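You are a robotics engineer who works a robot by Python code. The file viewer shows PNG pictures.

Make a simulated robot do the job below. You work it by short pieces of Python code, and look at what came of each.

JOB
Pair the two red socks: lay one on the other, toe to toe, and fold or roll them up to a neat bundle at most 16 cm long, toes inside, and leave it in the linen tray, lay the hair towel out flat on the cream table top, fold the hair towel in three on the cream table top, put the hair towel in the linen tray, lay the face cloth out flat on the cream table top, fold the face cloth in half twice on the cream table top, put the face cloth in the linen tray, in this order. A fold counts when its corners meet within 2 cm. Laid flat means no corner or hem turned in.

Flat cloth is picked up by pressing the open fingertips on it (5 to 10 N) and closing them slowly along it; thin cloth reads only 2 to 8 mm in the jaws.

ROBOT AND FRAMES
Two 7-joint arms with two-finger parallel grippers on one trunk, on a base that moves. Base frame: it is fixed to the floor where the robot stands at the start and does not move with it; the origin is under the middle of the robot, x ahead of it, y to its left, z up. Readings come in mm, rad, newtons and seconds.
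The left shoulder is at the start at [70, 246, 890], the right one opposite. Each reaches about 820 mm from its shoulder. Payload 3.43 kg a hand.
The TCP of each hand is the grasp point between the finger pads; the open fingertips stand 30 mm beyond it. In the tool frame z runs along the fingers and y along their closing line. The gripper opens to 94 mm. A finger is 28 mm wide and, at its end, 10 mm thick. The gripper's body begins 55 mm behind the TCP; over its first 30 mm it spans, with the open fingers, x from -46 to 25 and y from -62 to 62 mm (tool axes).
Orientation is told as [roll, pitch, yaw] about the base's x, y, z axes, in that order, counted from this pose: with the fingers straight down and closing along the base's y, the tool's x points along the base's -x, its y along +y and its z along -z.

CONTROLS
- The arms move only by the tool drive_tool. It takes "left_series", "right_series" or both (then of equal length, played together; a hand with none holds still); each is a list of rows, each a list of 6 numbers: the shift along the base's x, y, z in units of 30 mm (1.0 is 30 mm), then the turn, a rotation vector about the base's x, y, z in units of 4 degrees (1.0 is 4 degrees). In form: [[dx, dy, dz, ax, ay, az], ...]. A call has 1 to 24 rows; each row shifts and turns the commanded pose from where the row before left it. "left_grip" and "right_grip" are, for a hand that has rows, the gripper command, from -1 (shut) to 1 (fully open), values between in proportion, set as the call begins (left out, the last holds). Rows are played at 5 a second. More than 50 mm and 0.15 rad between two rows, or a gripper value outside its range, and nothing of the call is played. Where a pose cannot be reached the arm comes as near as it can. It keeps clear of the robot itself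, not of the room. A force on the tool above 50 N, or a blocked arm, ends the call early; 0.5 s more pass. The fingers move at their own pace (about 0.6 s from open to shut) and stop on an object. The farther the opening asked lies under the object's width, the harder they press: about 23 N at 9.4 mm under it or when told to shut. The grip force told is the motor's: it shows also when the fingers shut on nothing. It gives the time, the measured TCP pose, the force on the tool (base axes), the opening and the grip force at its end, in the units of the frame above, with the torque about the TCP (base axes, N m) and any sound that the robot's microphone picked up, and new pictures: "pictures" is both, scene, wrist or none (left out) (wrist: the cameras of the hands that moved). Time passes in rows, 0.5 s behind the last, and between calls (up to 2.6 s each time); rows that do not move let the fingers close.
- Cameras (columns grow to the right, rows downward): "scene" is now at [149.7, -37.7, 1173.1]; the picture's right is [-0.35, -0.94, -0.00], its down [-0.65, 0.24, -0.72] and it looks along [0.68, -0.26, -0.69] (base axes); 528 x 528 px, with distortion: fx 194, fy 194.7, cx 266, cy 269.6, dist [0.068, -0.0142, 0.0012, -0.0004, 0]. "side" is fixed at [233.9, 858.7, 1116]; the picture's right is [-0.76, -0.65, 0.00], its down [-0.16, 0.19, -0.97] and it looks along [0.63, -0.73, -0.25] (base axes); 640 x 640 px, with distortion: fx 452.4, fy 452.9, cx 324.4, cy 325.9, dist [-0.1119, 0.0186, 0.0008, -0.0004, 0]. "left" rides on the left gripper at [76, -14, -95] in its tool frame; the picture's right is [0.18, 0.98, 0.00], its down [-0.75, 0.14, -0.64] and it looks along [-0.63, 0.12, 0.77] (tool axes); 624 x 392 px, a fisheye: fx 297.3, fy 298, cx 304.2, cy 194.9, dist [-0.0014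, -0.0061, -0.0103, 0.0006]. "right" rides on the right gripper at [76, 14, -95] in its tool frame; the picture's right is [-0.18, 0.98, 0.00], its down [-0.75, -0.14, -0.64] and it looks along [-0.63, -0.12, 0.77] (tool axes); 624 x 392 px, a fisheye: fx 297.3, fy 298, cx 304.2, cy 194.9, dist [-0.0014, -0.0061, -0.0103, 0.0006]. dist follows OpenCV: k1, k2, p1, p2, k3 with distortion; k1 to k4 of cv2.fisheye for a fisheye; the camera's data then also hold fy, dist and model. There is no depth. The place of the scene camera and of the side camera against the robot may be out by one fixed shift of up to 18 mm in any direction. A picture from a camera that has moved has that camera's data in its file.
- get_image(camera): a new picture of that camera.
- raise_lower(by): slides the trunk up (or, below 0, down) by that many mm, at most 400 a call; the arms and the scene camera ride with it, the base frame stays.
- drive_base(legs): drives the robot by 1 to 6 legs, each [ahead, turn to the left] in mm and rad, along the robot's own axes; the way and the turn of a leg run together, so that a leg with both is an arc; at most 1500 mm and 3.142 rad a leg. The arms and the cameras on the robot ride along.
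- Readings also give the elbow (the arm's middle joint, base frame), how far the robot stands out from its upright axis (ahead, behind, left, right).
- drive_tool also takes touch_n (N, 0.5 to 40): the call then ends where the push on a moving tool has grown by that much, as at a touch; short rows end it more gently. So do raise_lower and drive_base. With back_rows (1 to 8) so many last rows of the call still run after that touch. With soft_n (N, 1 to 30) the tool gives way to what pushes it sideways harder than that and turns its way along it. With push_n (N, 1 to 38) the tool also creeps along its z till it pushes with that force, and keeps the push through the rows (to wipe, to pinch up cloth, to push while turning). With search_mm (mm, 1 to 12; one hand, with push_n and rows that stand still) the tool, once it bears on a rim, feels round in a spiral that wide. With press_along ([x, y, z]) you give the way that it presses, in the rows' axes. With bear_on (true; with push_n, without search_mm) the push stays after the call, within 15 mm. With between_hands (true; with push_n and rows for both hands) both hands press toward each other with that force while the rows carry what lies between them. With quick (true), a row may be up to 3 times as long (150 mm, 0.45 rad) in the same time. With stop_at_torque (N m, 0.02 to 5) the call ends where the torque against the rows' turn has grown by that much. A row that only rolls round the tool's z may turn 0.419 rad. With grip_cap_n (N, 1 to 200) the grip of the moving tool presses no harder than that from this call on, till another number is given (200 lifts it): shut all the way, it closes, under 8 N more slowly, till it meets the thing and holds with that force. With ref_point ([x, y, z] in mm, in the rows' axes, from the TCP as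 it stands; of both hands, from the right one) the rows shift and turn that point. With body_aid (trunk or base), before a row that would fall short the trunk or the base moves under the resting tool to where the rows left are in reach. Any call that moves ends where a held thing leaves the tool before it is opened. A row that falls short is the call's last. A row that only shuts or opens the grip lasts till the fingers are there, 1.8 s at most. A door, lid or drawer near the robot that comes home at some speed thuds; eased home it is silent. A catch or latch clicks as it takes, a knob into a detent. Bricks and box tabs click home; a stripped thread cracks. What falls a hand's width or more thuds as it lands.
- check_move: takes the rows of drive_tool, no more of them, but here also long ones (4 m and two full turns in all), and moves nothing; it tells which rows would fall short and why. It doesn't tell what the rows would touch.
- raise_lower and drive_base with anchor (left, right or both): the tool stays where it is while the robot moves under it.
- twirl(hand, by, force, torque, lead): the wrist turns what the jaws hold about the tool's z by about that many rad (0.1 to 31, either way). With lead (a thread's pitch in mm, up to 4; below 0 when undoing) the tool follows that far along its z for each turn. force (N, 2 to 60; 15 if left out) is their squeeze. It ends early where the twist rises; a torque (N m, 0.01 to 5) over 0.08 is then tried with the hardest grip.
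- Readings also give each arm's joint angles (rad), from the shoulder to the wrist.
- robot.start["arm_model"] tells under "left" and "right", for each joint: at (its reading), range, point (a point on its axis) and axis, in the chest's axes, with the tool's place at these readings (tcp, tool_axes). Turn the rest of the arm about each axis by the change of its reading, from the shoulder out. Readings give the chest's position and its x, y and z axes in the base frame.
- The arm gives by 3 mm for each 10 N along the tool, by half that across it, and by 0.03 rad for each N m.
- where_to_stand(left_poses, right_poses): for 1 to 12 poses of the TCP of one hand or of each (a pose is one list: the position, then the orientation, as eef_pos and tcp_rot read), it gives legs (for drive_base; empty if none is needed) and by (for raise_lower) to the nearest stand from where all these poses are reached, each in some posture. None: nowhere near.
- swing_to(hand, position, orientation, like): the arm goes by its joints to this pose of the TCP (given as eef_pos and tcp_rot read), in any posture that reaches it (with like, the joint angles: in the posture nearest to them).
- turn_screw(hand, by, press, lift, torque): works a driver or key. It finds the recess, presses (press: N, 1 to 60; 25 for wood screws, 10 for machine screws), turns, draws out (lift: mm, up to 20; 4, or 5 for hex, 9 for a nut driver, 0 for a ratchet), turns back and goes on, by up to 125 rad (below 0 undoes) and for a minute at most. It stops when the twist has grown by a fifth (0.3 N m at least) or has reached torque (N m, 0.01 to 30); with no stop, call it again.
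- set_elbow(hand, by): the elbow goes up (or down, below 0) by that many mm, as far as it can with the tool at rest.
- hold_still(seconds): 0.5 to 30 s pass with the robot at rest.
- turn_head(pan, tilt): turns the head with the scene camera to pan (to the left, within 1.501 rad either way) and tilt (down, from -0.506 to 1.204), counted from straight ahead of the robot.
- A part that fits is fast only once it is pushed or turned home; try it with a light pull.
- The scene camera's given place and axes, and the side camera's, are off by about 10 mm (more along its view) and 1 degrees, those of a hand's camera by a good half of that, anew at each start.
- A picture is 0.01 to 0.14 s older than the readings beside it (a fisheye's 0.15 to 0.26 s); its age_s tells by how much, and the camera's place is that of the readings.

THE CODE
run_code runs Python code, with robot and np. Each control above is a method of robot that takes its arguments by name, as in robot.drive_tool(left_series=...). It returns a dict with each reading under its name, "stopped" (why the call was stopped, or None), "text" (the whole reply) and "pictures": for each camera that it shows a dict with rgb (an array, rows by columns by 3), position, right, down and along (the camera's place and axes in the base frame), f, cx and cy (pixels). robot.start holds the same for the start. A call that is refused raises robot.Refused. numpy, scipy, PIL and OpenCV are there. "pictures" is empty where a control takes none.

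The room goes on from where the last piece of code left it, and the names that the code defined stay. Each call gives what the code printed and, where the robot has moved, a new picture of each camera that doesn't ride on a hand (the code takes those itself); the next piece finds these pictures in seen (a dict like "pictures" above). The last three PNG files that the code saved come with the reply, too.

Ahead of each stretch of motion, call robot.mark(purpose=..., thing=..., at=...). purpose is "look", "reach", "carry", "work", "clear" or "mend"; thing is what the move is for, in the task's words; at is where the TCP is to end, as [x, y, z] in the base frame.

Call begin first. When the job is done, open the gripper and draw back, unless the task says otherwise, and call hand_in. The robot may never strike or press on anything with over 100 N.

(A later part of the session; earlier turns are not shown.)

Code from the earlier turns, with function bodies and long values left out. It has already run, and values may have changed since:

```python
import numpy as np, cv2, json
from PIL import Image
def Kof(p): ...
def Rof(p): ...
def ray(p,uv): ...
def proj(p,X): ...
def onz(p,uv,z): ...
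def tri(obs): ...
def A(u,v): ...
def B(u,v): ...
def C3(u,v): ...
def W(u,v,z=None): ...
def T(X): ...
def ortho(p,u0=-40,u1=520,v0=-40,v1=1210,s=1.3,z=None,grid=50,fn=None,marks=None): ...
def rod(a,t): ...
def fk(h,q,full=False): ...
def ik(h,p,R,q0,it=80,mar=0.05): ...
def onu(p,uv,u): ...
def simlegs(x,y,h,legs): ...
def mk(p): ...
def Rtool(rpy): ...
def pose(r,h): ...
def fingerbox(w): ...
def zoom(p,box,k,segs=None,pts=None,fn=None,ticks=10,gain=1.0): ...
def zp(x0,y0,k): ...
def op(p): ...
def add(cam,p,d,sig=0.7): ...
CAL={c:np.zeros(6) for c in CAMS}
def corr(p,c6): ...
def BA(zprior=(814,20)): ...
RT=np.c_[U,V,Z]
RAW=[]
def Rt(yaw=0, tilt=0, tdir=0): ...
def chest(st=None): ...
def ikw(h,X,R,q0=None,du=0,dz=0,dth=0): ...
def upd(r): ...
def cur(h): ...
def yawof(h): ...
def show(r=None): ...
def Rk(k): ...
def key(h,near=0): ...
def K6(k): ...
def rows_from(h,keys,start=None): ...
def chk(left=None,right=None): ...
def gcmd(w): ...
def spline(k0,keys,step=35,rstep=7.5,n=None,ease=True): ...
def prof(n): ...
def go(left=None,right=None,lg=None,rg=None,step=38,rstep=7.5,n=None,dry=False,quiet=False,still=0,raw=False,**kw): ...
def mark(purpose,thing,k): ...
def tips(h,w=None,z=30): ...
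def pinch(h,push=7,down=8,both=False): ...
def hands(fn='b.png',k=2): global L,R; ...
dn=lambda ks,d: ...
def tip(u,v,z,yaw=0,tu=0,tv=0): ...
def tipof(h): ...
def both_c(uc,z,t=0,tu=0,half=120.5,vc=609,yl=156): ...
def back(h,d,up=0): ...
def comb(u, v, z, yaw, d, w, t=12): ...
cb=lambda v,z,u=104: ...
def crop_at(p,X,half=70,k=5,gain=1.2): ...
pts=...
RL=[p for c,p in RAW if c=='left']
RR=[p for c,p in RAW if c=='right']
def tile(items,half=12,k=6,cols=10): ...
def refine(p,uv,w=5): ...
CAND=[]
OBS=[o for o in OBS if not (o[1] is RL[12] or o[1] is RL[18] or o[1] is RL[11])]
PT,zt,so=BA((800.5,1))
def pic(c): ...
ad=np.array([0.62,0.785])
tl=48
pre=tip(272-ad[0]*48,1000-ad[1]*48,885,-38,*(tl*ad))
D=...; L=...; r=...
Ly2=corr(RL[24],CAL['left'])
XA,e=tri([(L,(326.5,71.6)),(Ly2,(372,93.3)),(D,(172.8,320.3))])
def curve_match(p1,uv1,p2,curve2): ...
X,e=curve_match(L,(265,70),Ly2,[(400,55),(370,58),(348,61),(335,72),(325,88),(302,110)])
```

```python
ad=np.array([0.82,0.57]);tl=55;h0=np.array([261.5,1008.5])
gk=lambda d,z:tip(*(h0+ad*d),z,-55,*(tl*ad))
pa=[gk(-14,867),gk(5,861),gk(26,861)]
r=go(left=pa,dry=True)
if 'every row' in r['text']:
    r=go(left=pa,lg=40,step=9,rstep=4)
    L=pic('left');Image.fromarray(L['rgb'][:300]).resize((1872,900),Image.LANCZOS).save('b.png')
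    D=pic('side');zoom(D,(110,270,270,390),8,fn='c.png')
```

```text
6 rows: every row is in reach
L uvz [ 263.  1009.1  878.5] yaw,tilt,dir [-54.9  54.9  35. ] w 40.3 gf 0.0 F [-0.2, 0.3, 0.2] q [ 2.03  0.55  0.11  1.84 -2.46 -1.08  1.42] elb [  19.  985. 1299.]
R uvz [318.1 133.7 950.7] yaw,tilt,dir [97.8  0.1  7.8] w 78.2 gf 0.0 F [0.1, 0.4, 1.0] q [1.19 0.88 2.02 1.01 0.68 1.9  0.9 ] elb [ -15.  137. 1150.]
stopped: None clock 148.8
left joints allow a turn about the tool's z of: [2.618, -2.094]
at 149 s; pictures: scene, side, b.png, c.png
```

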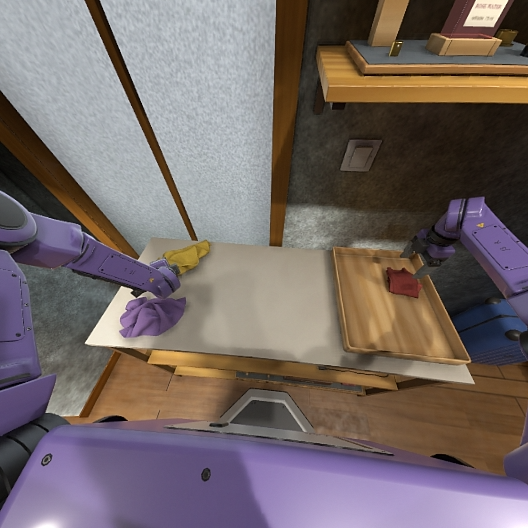

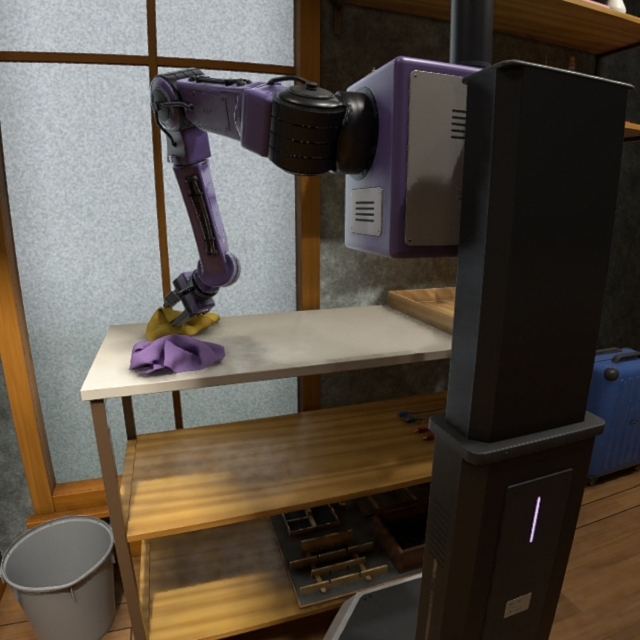

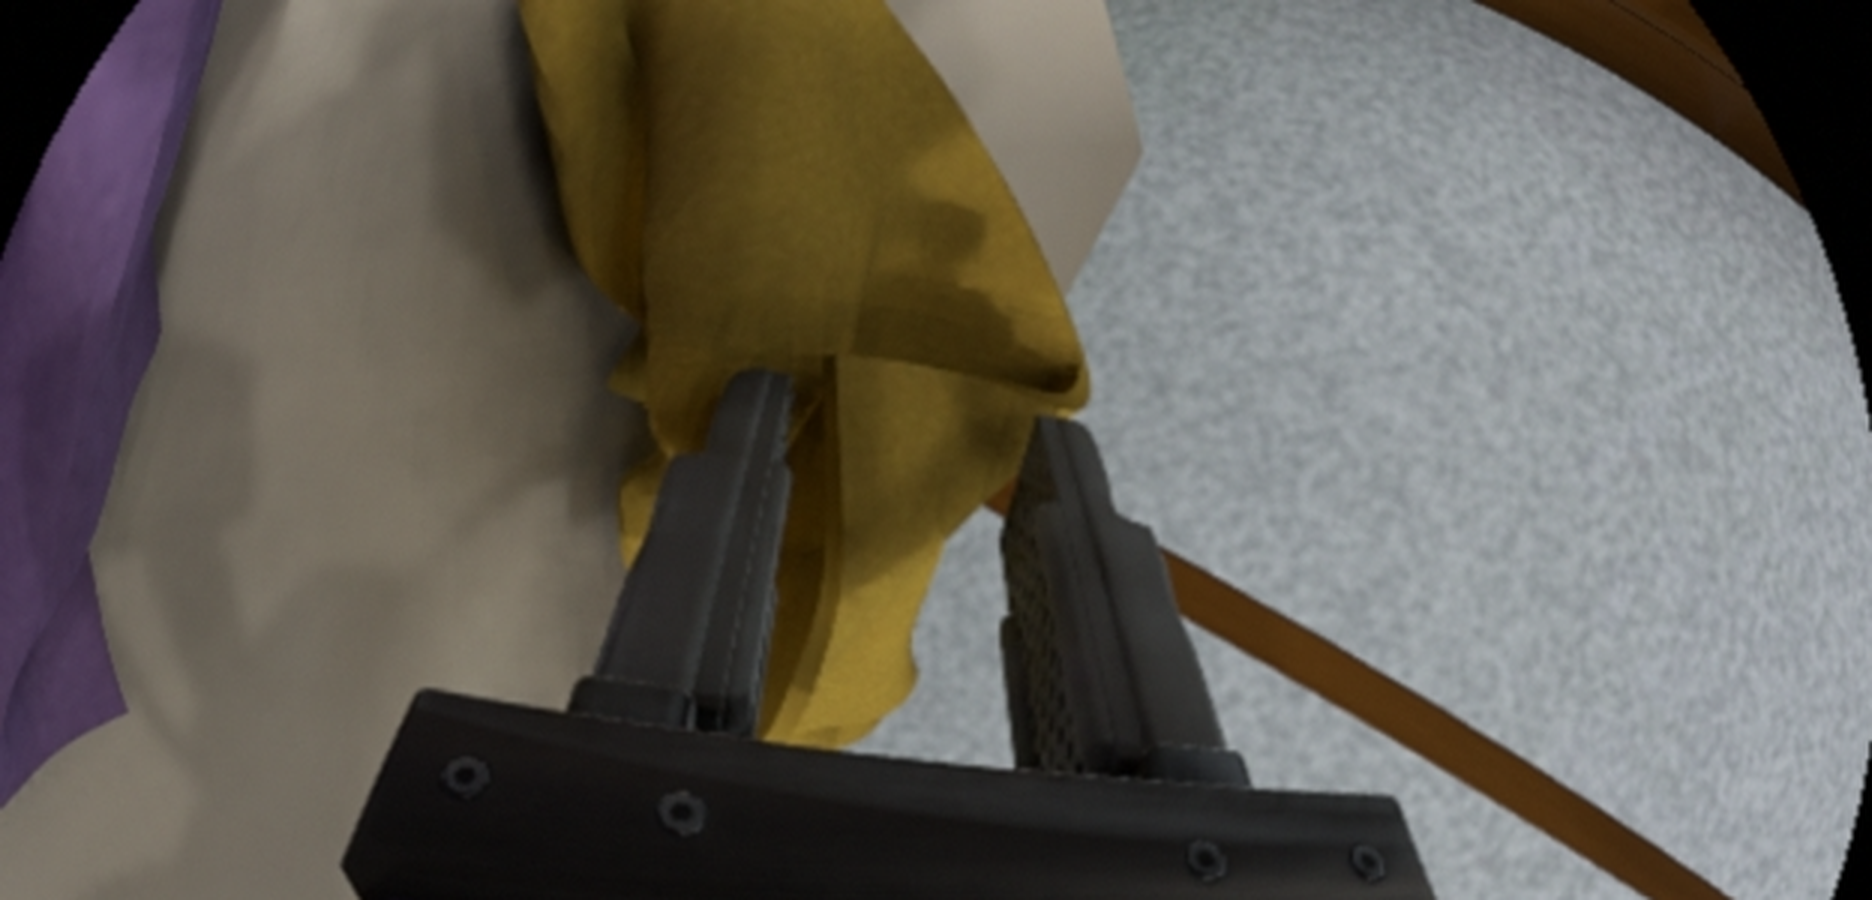

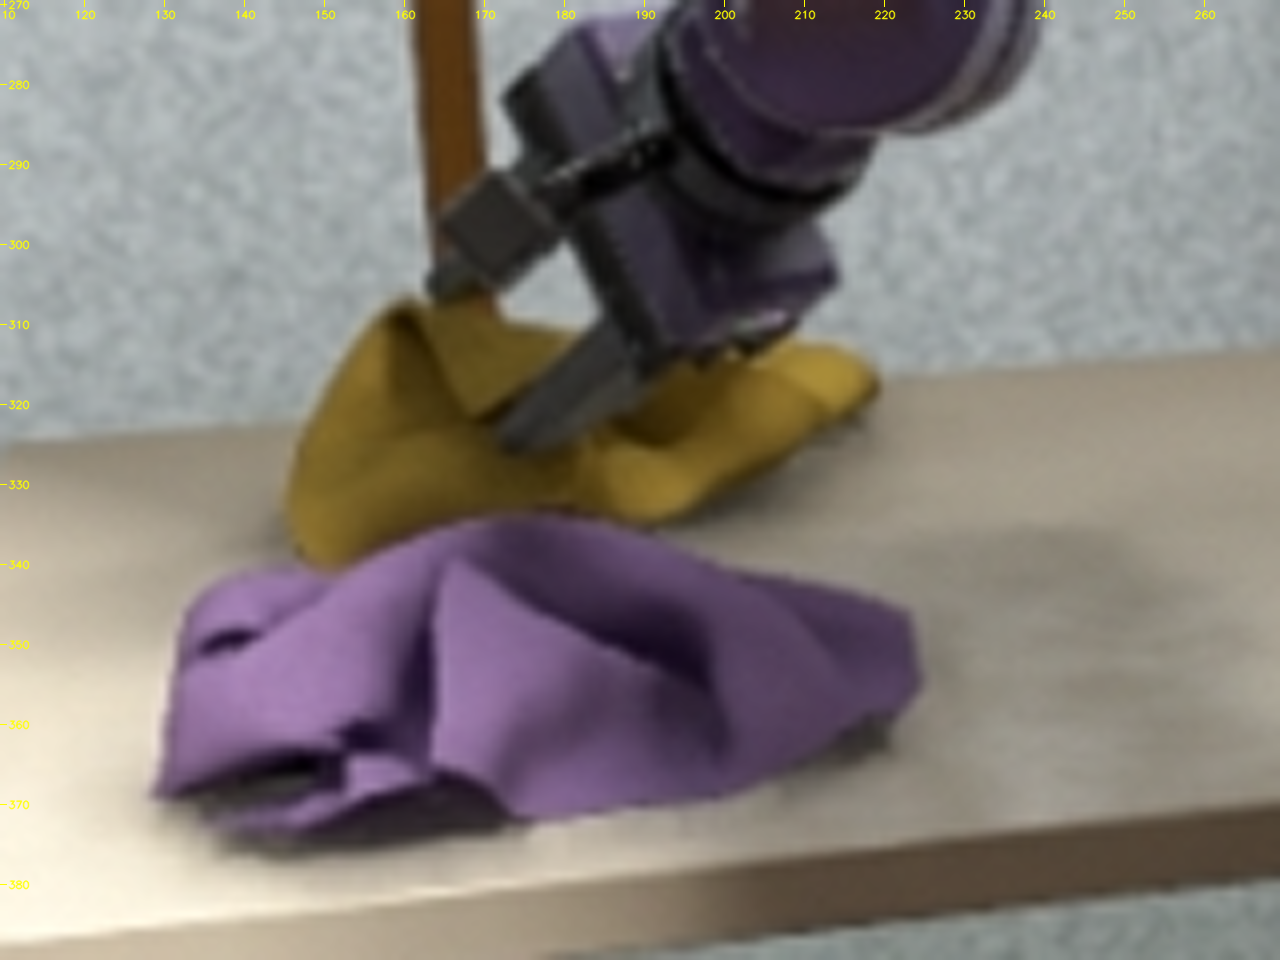

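```python
def intool(h,X):
    t,Rr=cur(h);return (np.array(X)-t)@Rr
XA,e=tri([(L,(276,118)),(D,(169,321.7))]);print('A',T(XA).round(1),e,intool('left',XA).round(1))
X,e=tri([(L,(361,133)),(D,(160,307.3))]);print('P',T(X).round(),e,intool('left',X).round(1))
t,Rr=cur('left');segs=[(t+Rr@a,t+Rr@b) for a,b in fingerbox(40)]
a=zoom(L,(210,90,390,260),5,segs,gain=1.6);b=zoom(D,(150,295,195,337),20,segs,gain=1.6)
Image.fromarray(np.hstack([a[:840],b])).save('a.png')
```

```text
A [ 266.6 1032.   847.6] [2.5115255562801657, 0.5325954039806603] [ 16.7 -16.   30.9]
P [ 308. 1050.  877.] [2.4572132943459666, 0.5947073203727675] [ 8.1 33.3 50.5]
at 149 s; pictures: a.png
```

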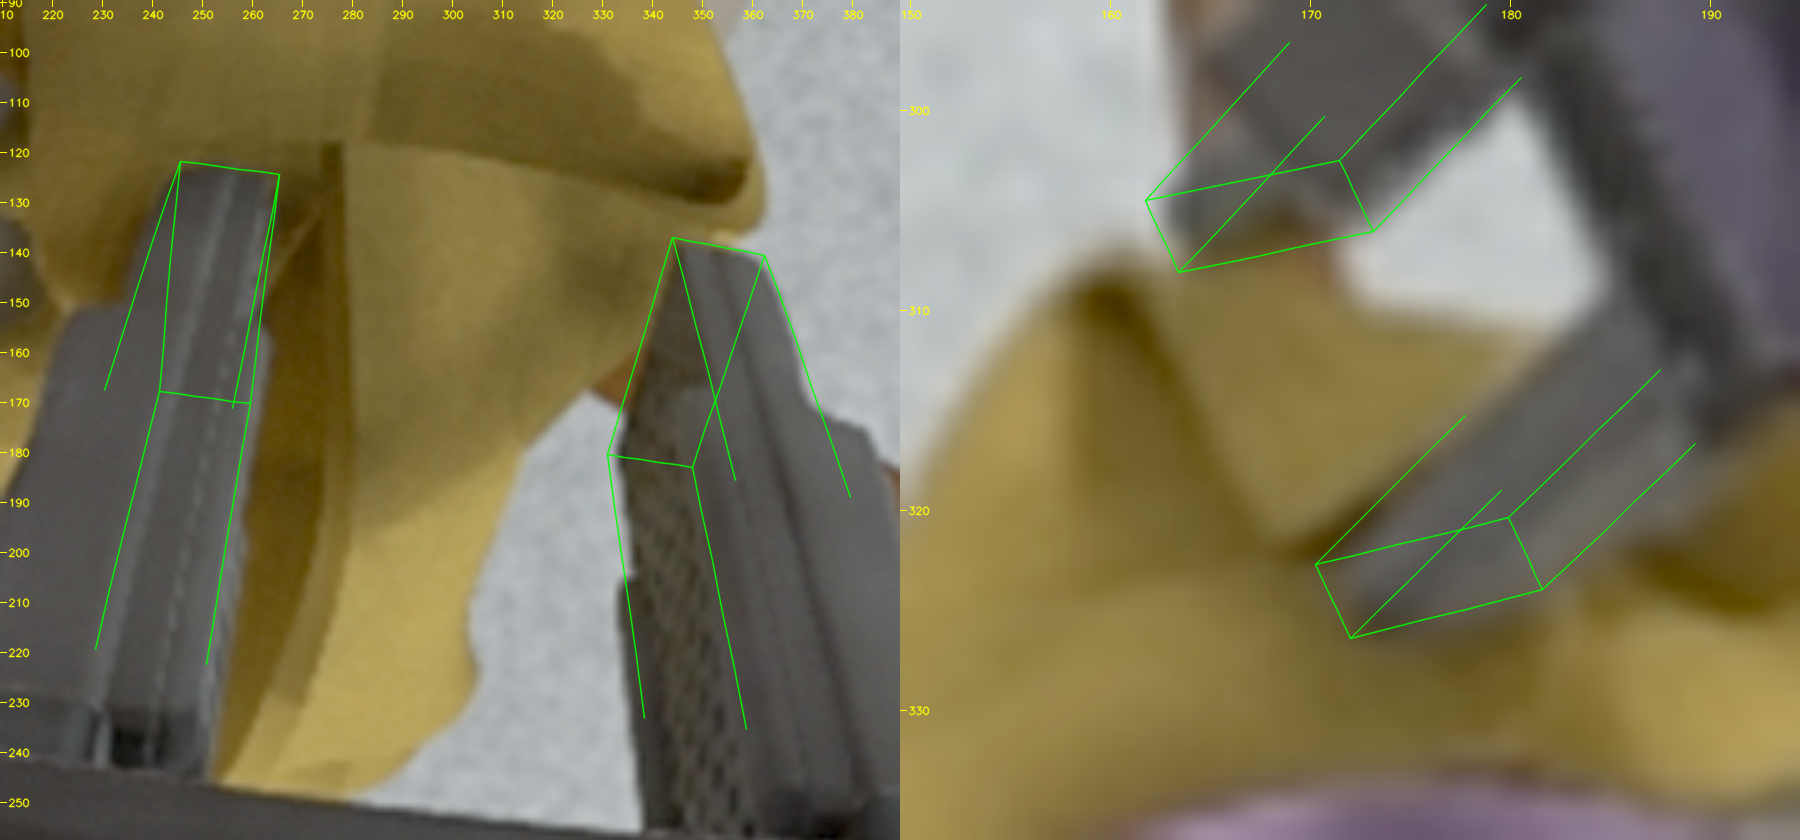

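```python
def toolshift(h,d,near=0):
    k=key(h,near);k[:3]+=RT.T@cur(h)[1]@np.array(d,float);return k
r=go(left=[toolshift('left',(2,1,11)),toolshift('left',(2,16,13))],step=6,quiet=True)
L=pic('left');D=pic('side')
t,Rr=cur('left');segs=[(t+Rr@a,t+Rr@b) for a,b in fingerbox(40)]
a=zoom(L,(210,90,390,260),5,None,gain=1.6);b=zoom(D,(145,290,190,332),20,None,gain=1.6)
Image.fromarray(np.hstack([a[:840],b])).save('a.png')
```

```text
at 150 s; pictures: scene, side, a.png
```

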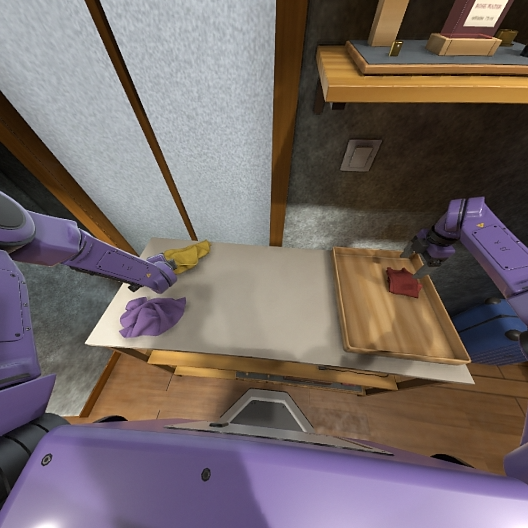

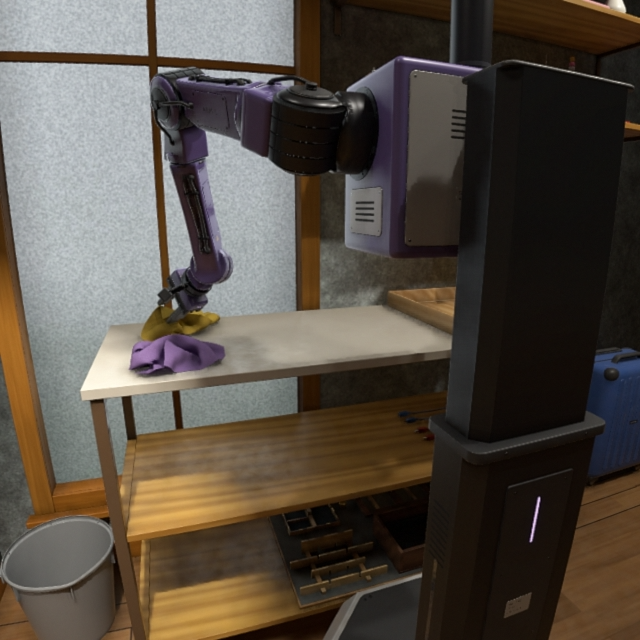

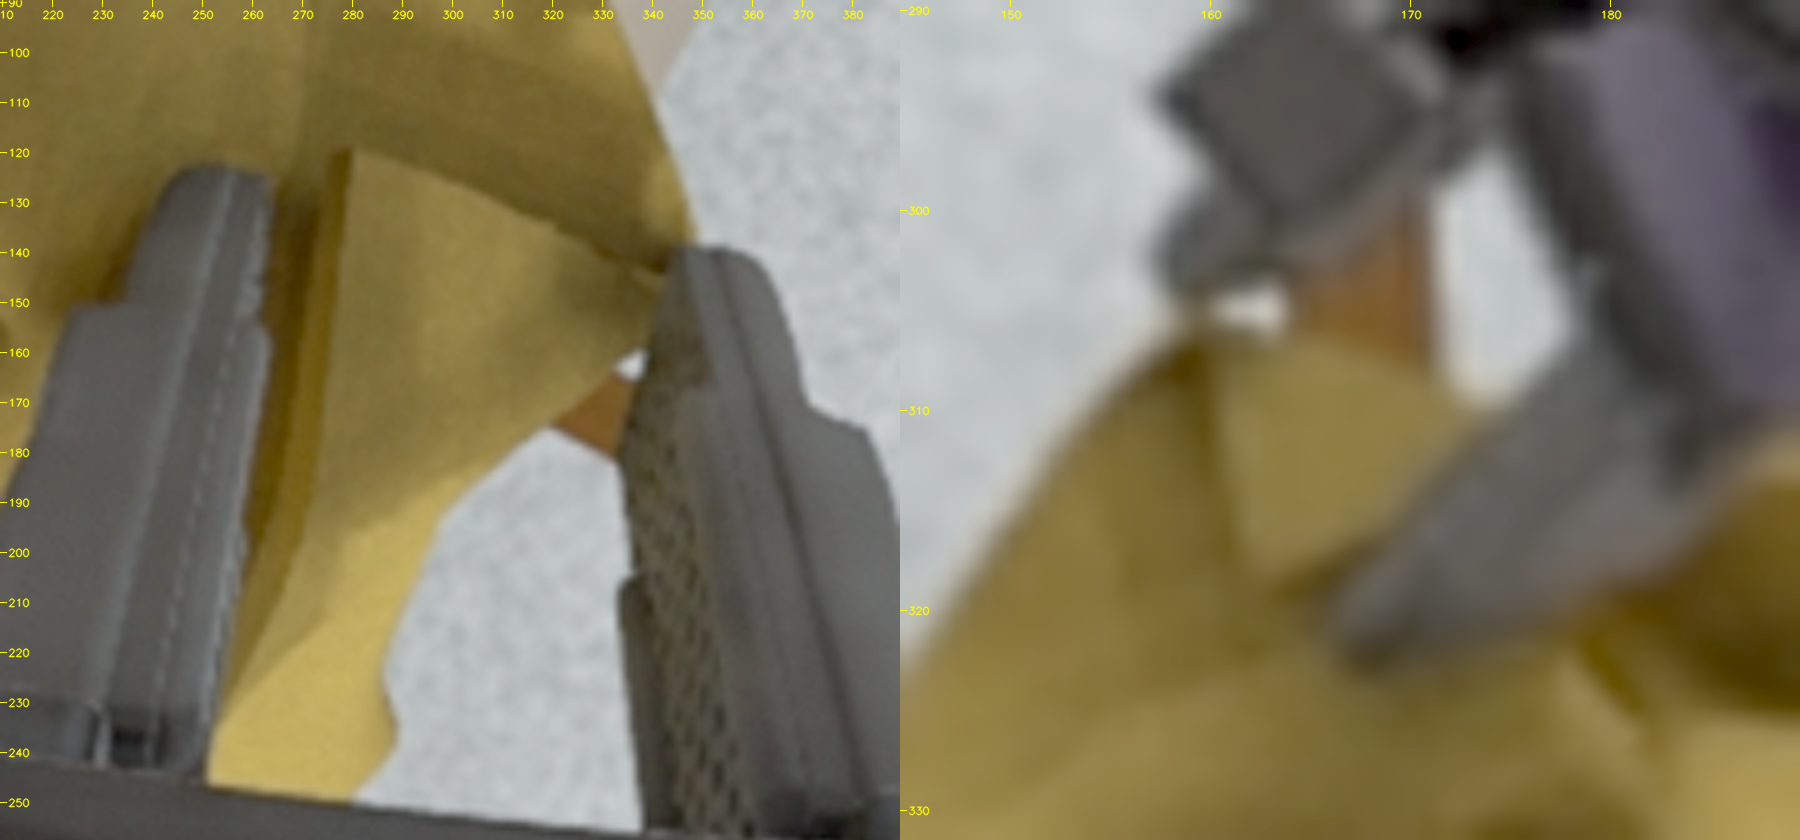

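```python
show()
XA,e=tri([(L,(278,119)),(D,(162.7,318.3))]);print('A',T(XA).round(1),e,intool('left',XA).round(1))
X,e=tri([(L,(343,146)),(D,(159.7,306))]);print('P',T(X).round(),e,intool('left',X).round(1))
Image.fromarray(L['rgb'][:300]).resize((1872,900),Image.LANCZOS).save('b.png')
S=pic('scene');zoom(S,(130,230,230,310),14,gain=1.4,fn='c.png');
```

```text
L uvz [ 277.9 1023.5  883.9] yaw,tilt,dir [-54.9  54.9  35. ] w 40.3 gf 0.1 F [0.1, 0.0, 0.4] q [ 2.03  0.55  0.09  1.79 -2.48 -1.    1.38] elb [  21.  983. 1299.]
R uvz [318.2 133.8 950.6] yaw,tilt,dir [97.8  0.1  7.8] w 78.2 gf 0.1 F [-0.1, -1.4, -0.1] q [1.19 0.88 2.02 1.01 0.68 1.9  0.9 ] elb [ -15.  137. 1150.]
A [ 282.1 1046.6  853.5] [3.233998659407665, 0.6834671648148108] [ 16.6 -15.2  31.2]
P [ 318. 1052.  878.] [3.2932067466605828, 0.7871044668335828] [ 0.7 23.1 43.8]
at 150 s; pictures: b.png, c.png
```

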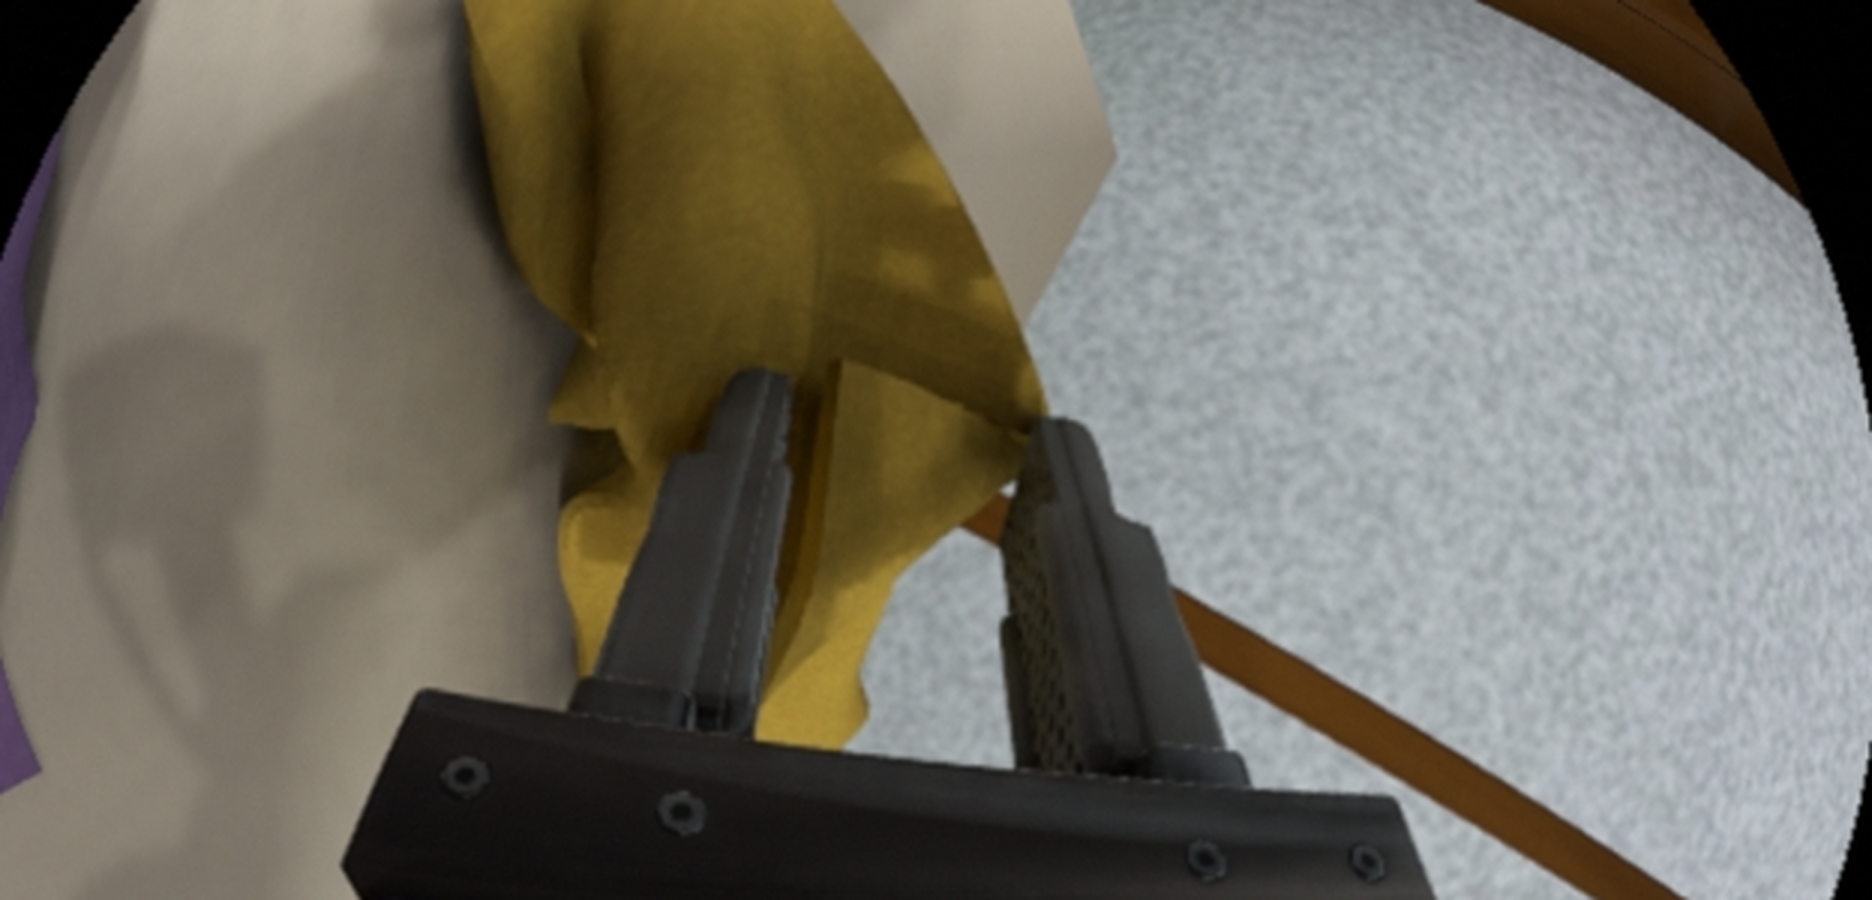

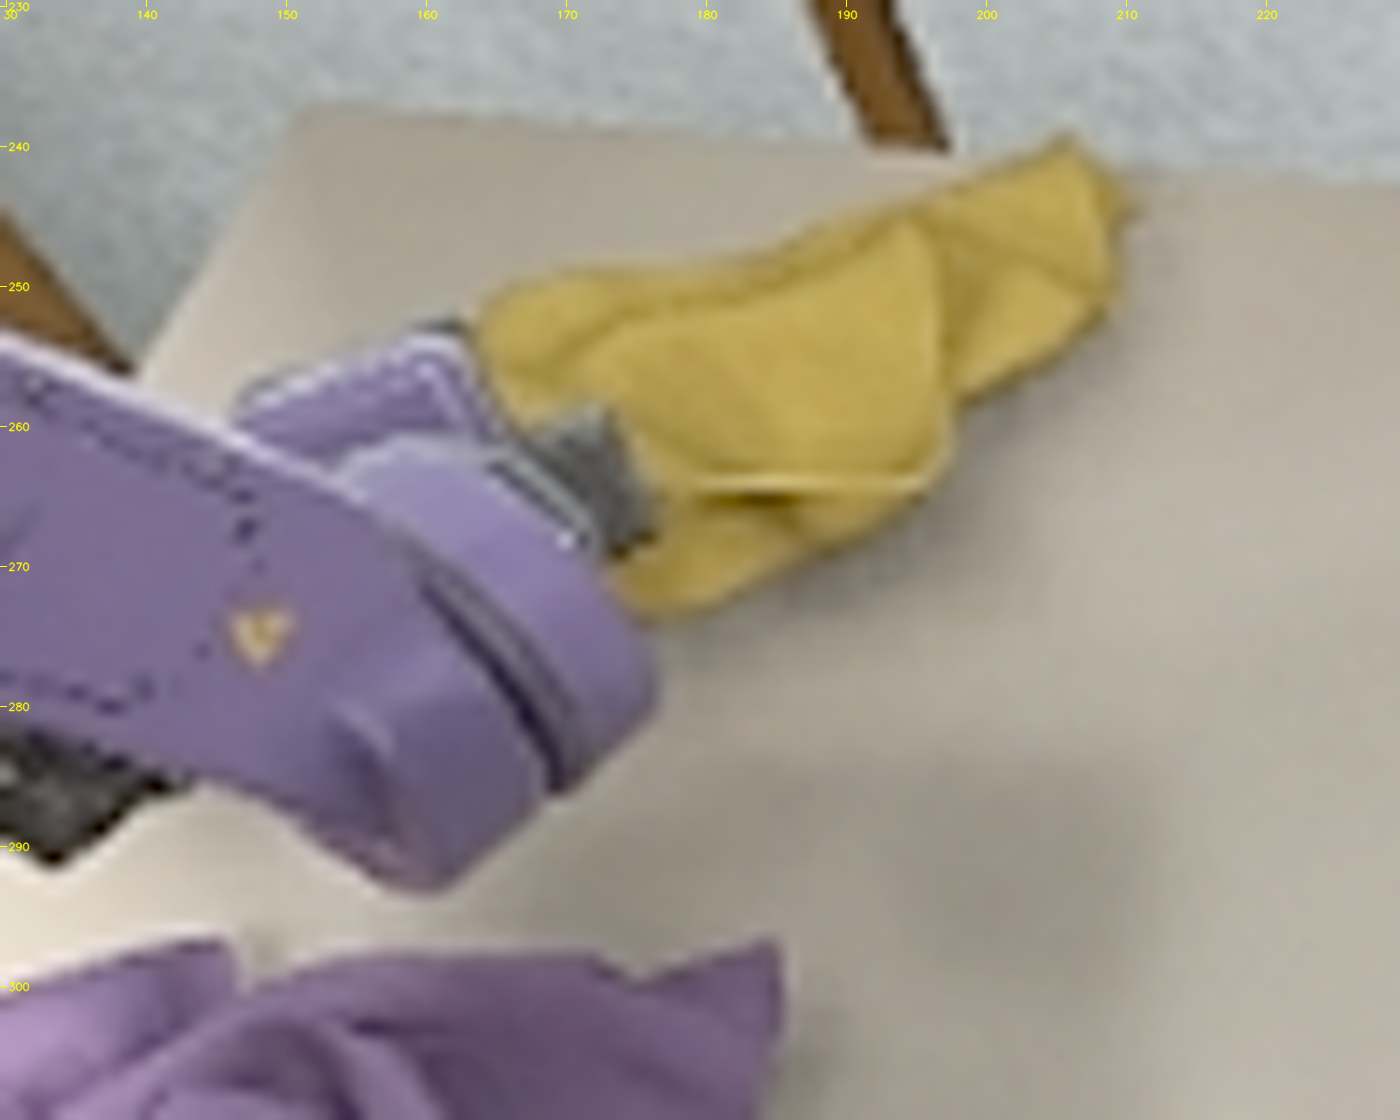

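```python
p0=np.array([288.6,1031.0])
def lowpad(d,z,tl,w,lat=0):
    tr=np.radians(tl);c=p0+ad*(d+w/2*np.cos(tr))+lat*np.array([-ad[1],ad[0]]);return tip(c[0],c[1],z+w/2*np.sin(tr),-55,*(tl*ad))
pa=[lowpad(3,861,62,20),lowpad(2,873,75,20),lowpad(22,873,75,20)]
r=chk(left=pa)
if 'every row' in r['text']:
    r=go(left=pa[:2],lg=20,step=6,rstep=4)
    L=pic('left');D=pic('side')
    a=zoom(L,(210,90,390,260),5,None,gain=1.6);b=zoom(D,(145,285,190,327),20,None,gain=1.6)
    Image.fromarray(np.hstack([a[:840],b])).save('a.png')
```

```text
every row is in reach
L uvz [ 267.5 1017.6  889.9] yaw,tilt,dir [-54.5  75.   35.1] w 20.4 gf 0.0 F [-0.5, -0.2, 0.2] q [ 1.86  0.58  0.19  1.79 -2.5  -1.58  1.7 ] elb [  30.  988. 1254.]
R uvz [318.1 133.9 950.8] yaw,tilt,dir [97.8  0.2  7.8] w 78.2 gf 0.1 F [-0.4, 0.6, 0.7] q [1.19 0.88 2.02 1.01 0.67 1.91 0.9 ] elb [ -17.  135. 1150.]
stopped: None clock 152.2
left joints allow a turn about the tool's z of: [5.411, -1.745]
at 153 s; pictures: scene, side, a.png
```

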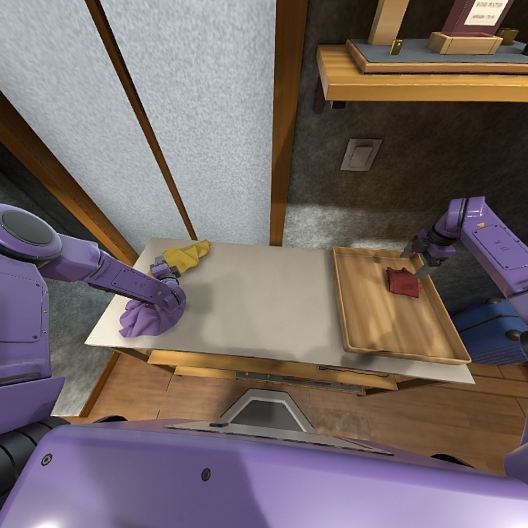

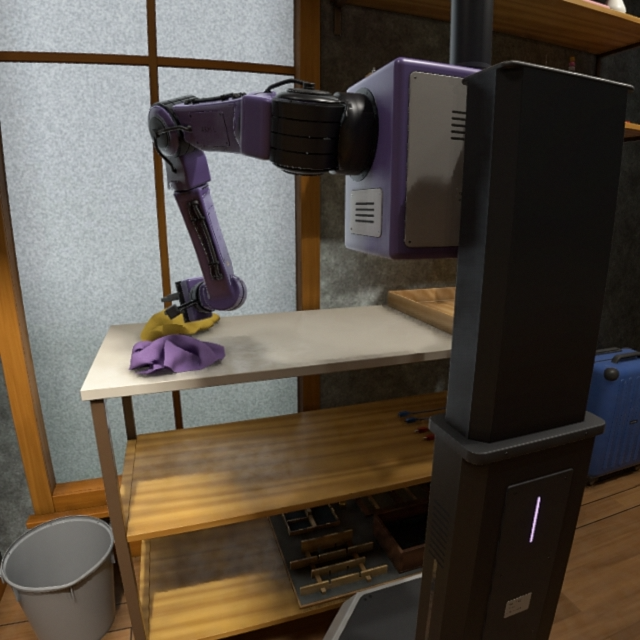

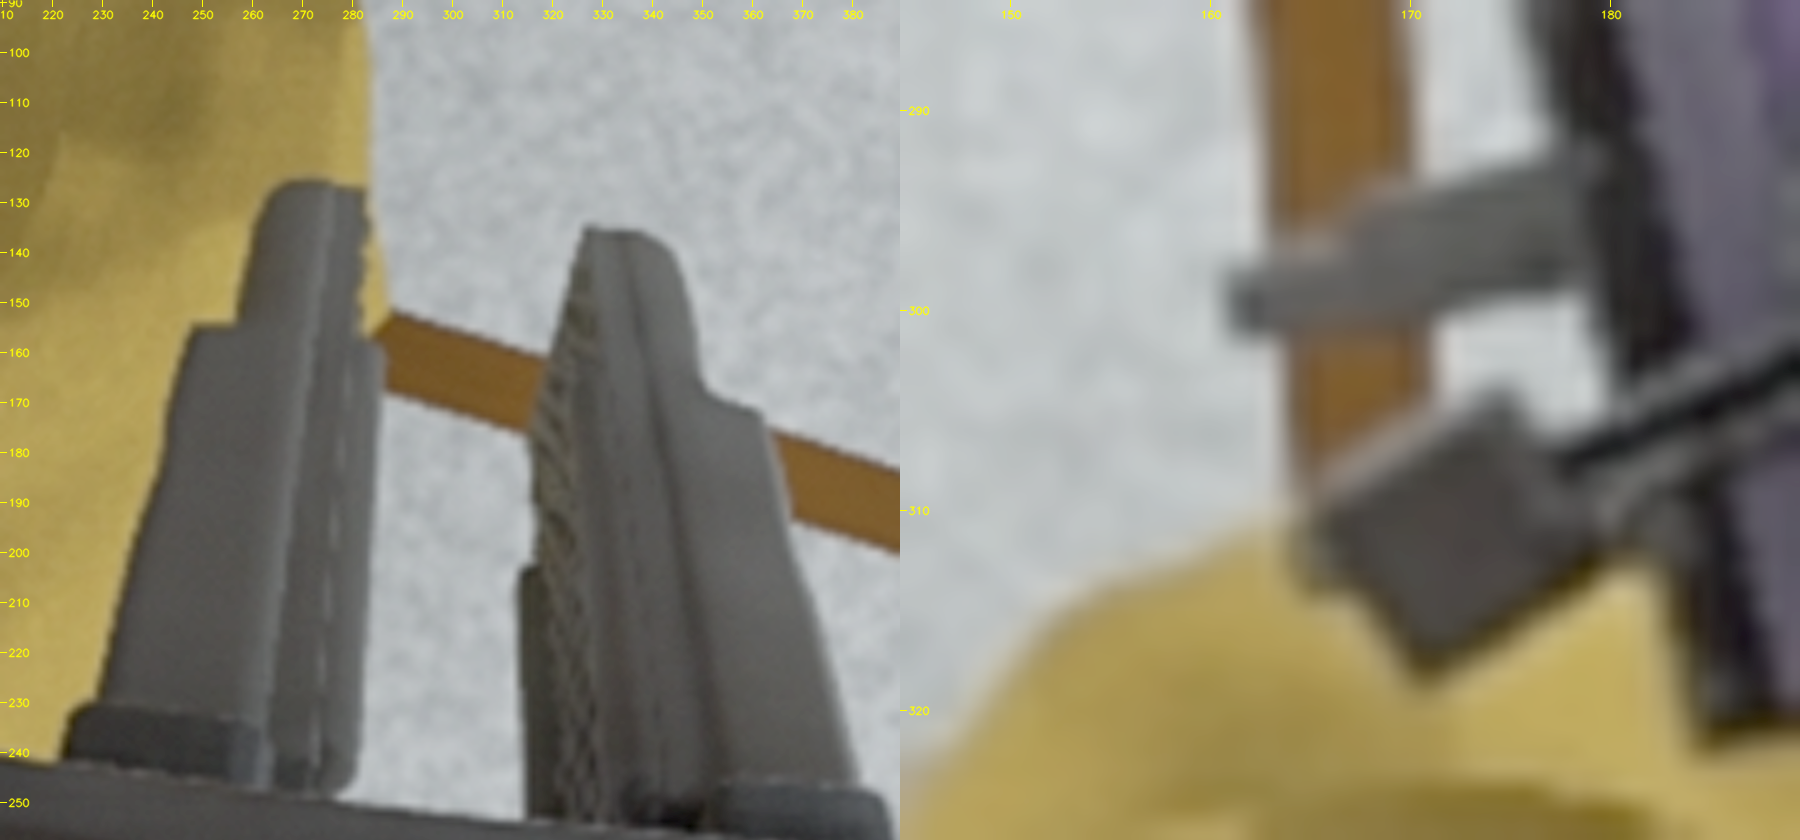

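```python
mark('mend','hair towel',(305,1020,965))
r=go(left=[tip(295,1030,915,-45,40,28),tip(320,1025,945,-10,14,6)],lg=50,step=25)
L=pic('left');Image.fromarray(L['rgb'][:300]).resize((1872,900),Image.LANCZOS).save('b.png')
S=pic('scene');D=pic('side')
a=zoom(S,(130,230,230,310),9,gain=1.4);b=zoom(D,(130,280,230,360),9,gain=1.4)
Image.fromarray(np.hstack([a,b])).save('a.png')
```

```text
L uvz [ 313.1 1020.7  973.8] yaw,tilt,dir [-10.2  15.4  22. ] w 50.2 gf 0.1 F [0.5, 0.0, 0.6] q [ 2.25  0.68  0.23  1.42 -0.74 -0.83  0.27] elb [ -18. 1014. 1335.]
R uvz [318.2 133.9 950.7] yaw,tilt,dir [97.8  0.1  7.8] w 78.2 gf 0.0 F [-0.1, 0.4, -0.2] q [1.19 0.88 2.02 1.01 0.68 1.91 0.9 ] elb [ -17.  136. 1148.]
stopped: None clock 155.8
left joints allow a turn about the tool's z of: [3.491, -3.665]
at 156 s; pictures: scene, side, b.png, a.png
```

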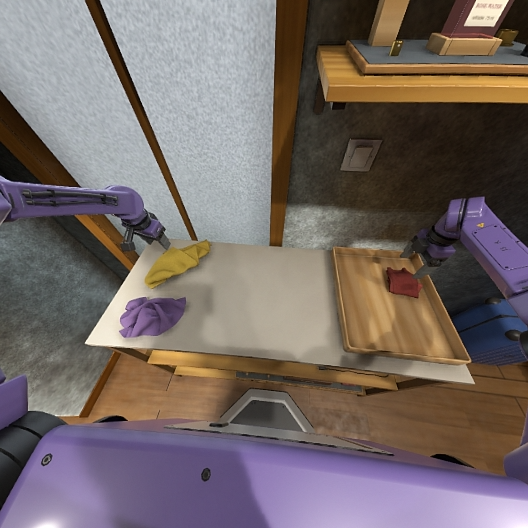

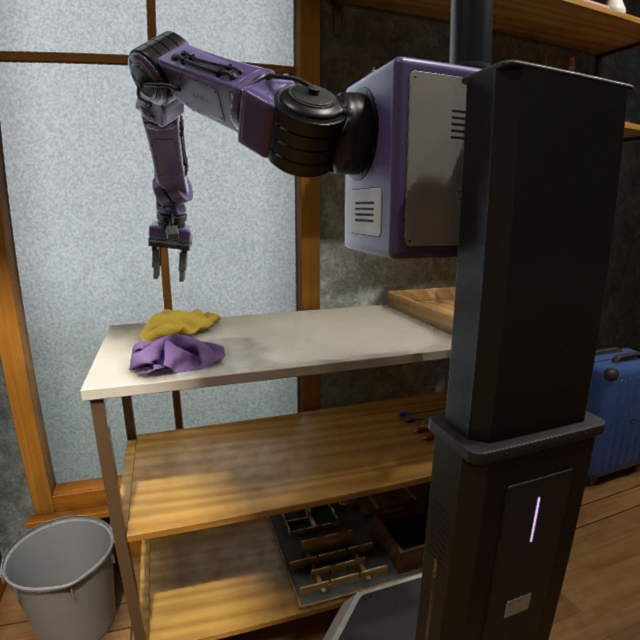

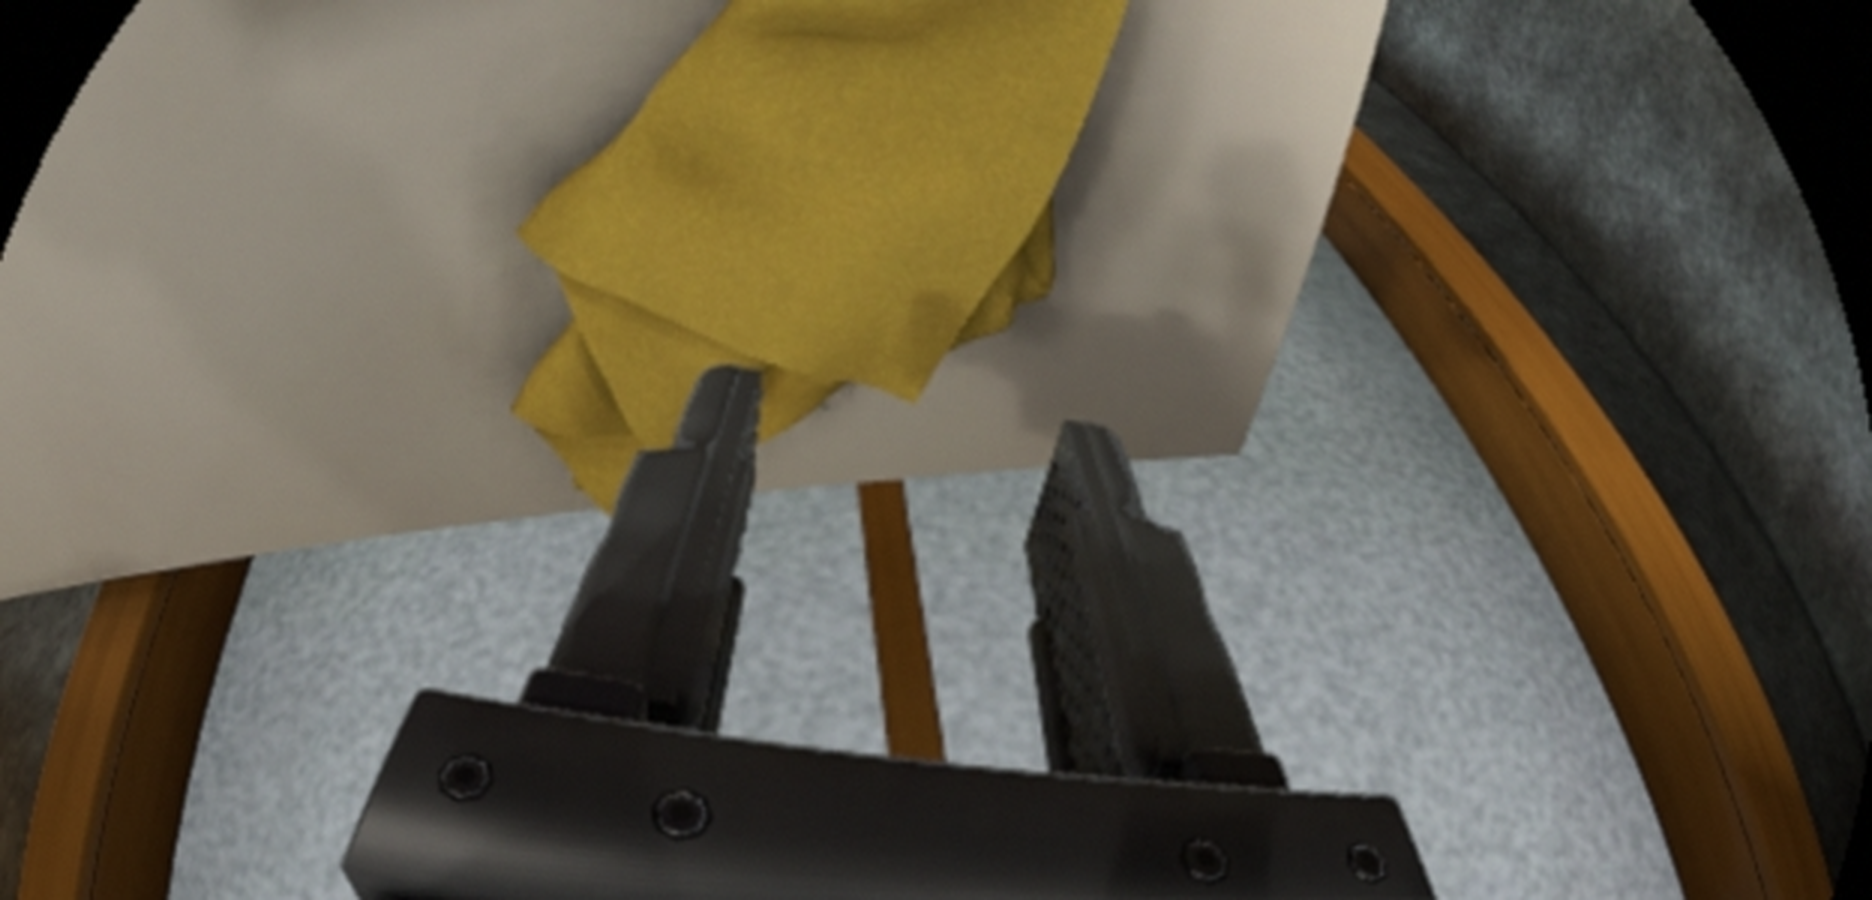

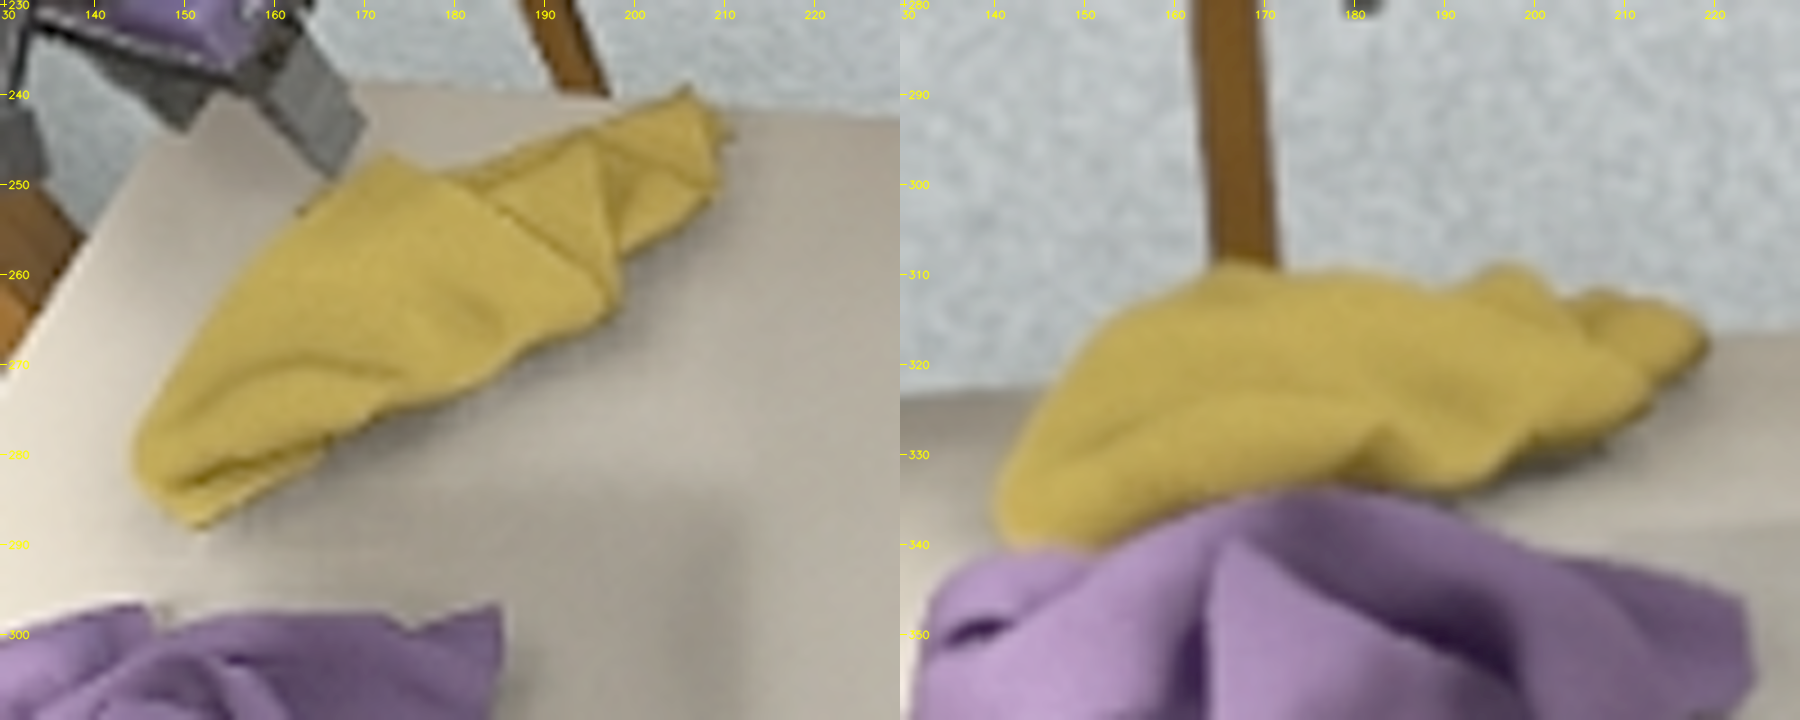

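```python
XA,e=tri([(L,(305,133.5)),(S,(172.5,246.5)),(D,(165.5,308.8))]);print('A',T(XA).round(1),e)
X,e=tri([(L,(172.5,77)),(S,(198.3,263.5)),(D,(212.8,323.5))]);print('Q',T(X).round(1),e)
X,e=tri([(L,(350,95)),(S,(162.5,253.5))]);print('low',T(X).round(1),e)
ortho(L,u0=230,u1=480,v0=900,v1=1150,s=4,z=T(XA)[2],grid=20,fn='a.png');
```

```text
A [ 388.2 1038.7  853.2] [1.6086697208221057, 0.4691793561985635, 0.20844287688202537]
Q [337.2 922.8 816.8] [2.379346318705117, 0.48777419408620654, 0.18222288076031495]
low [ 368.3 1084.5  824.3] [0.8063528384757057, 0.1736934079469228]
at 156 s; pictures: a.png
```

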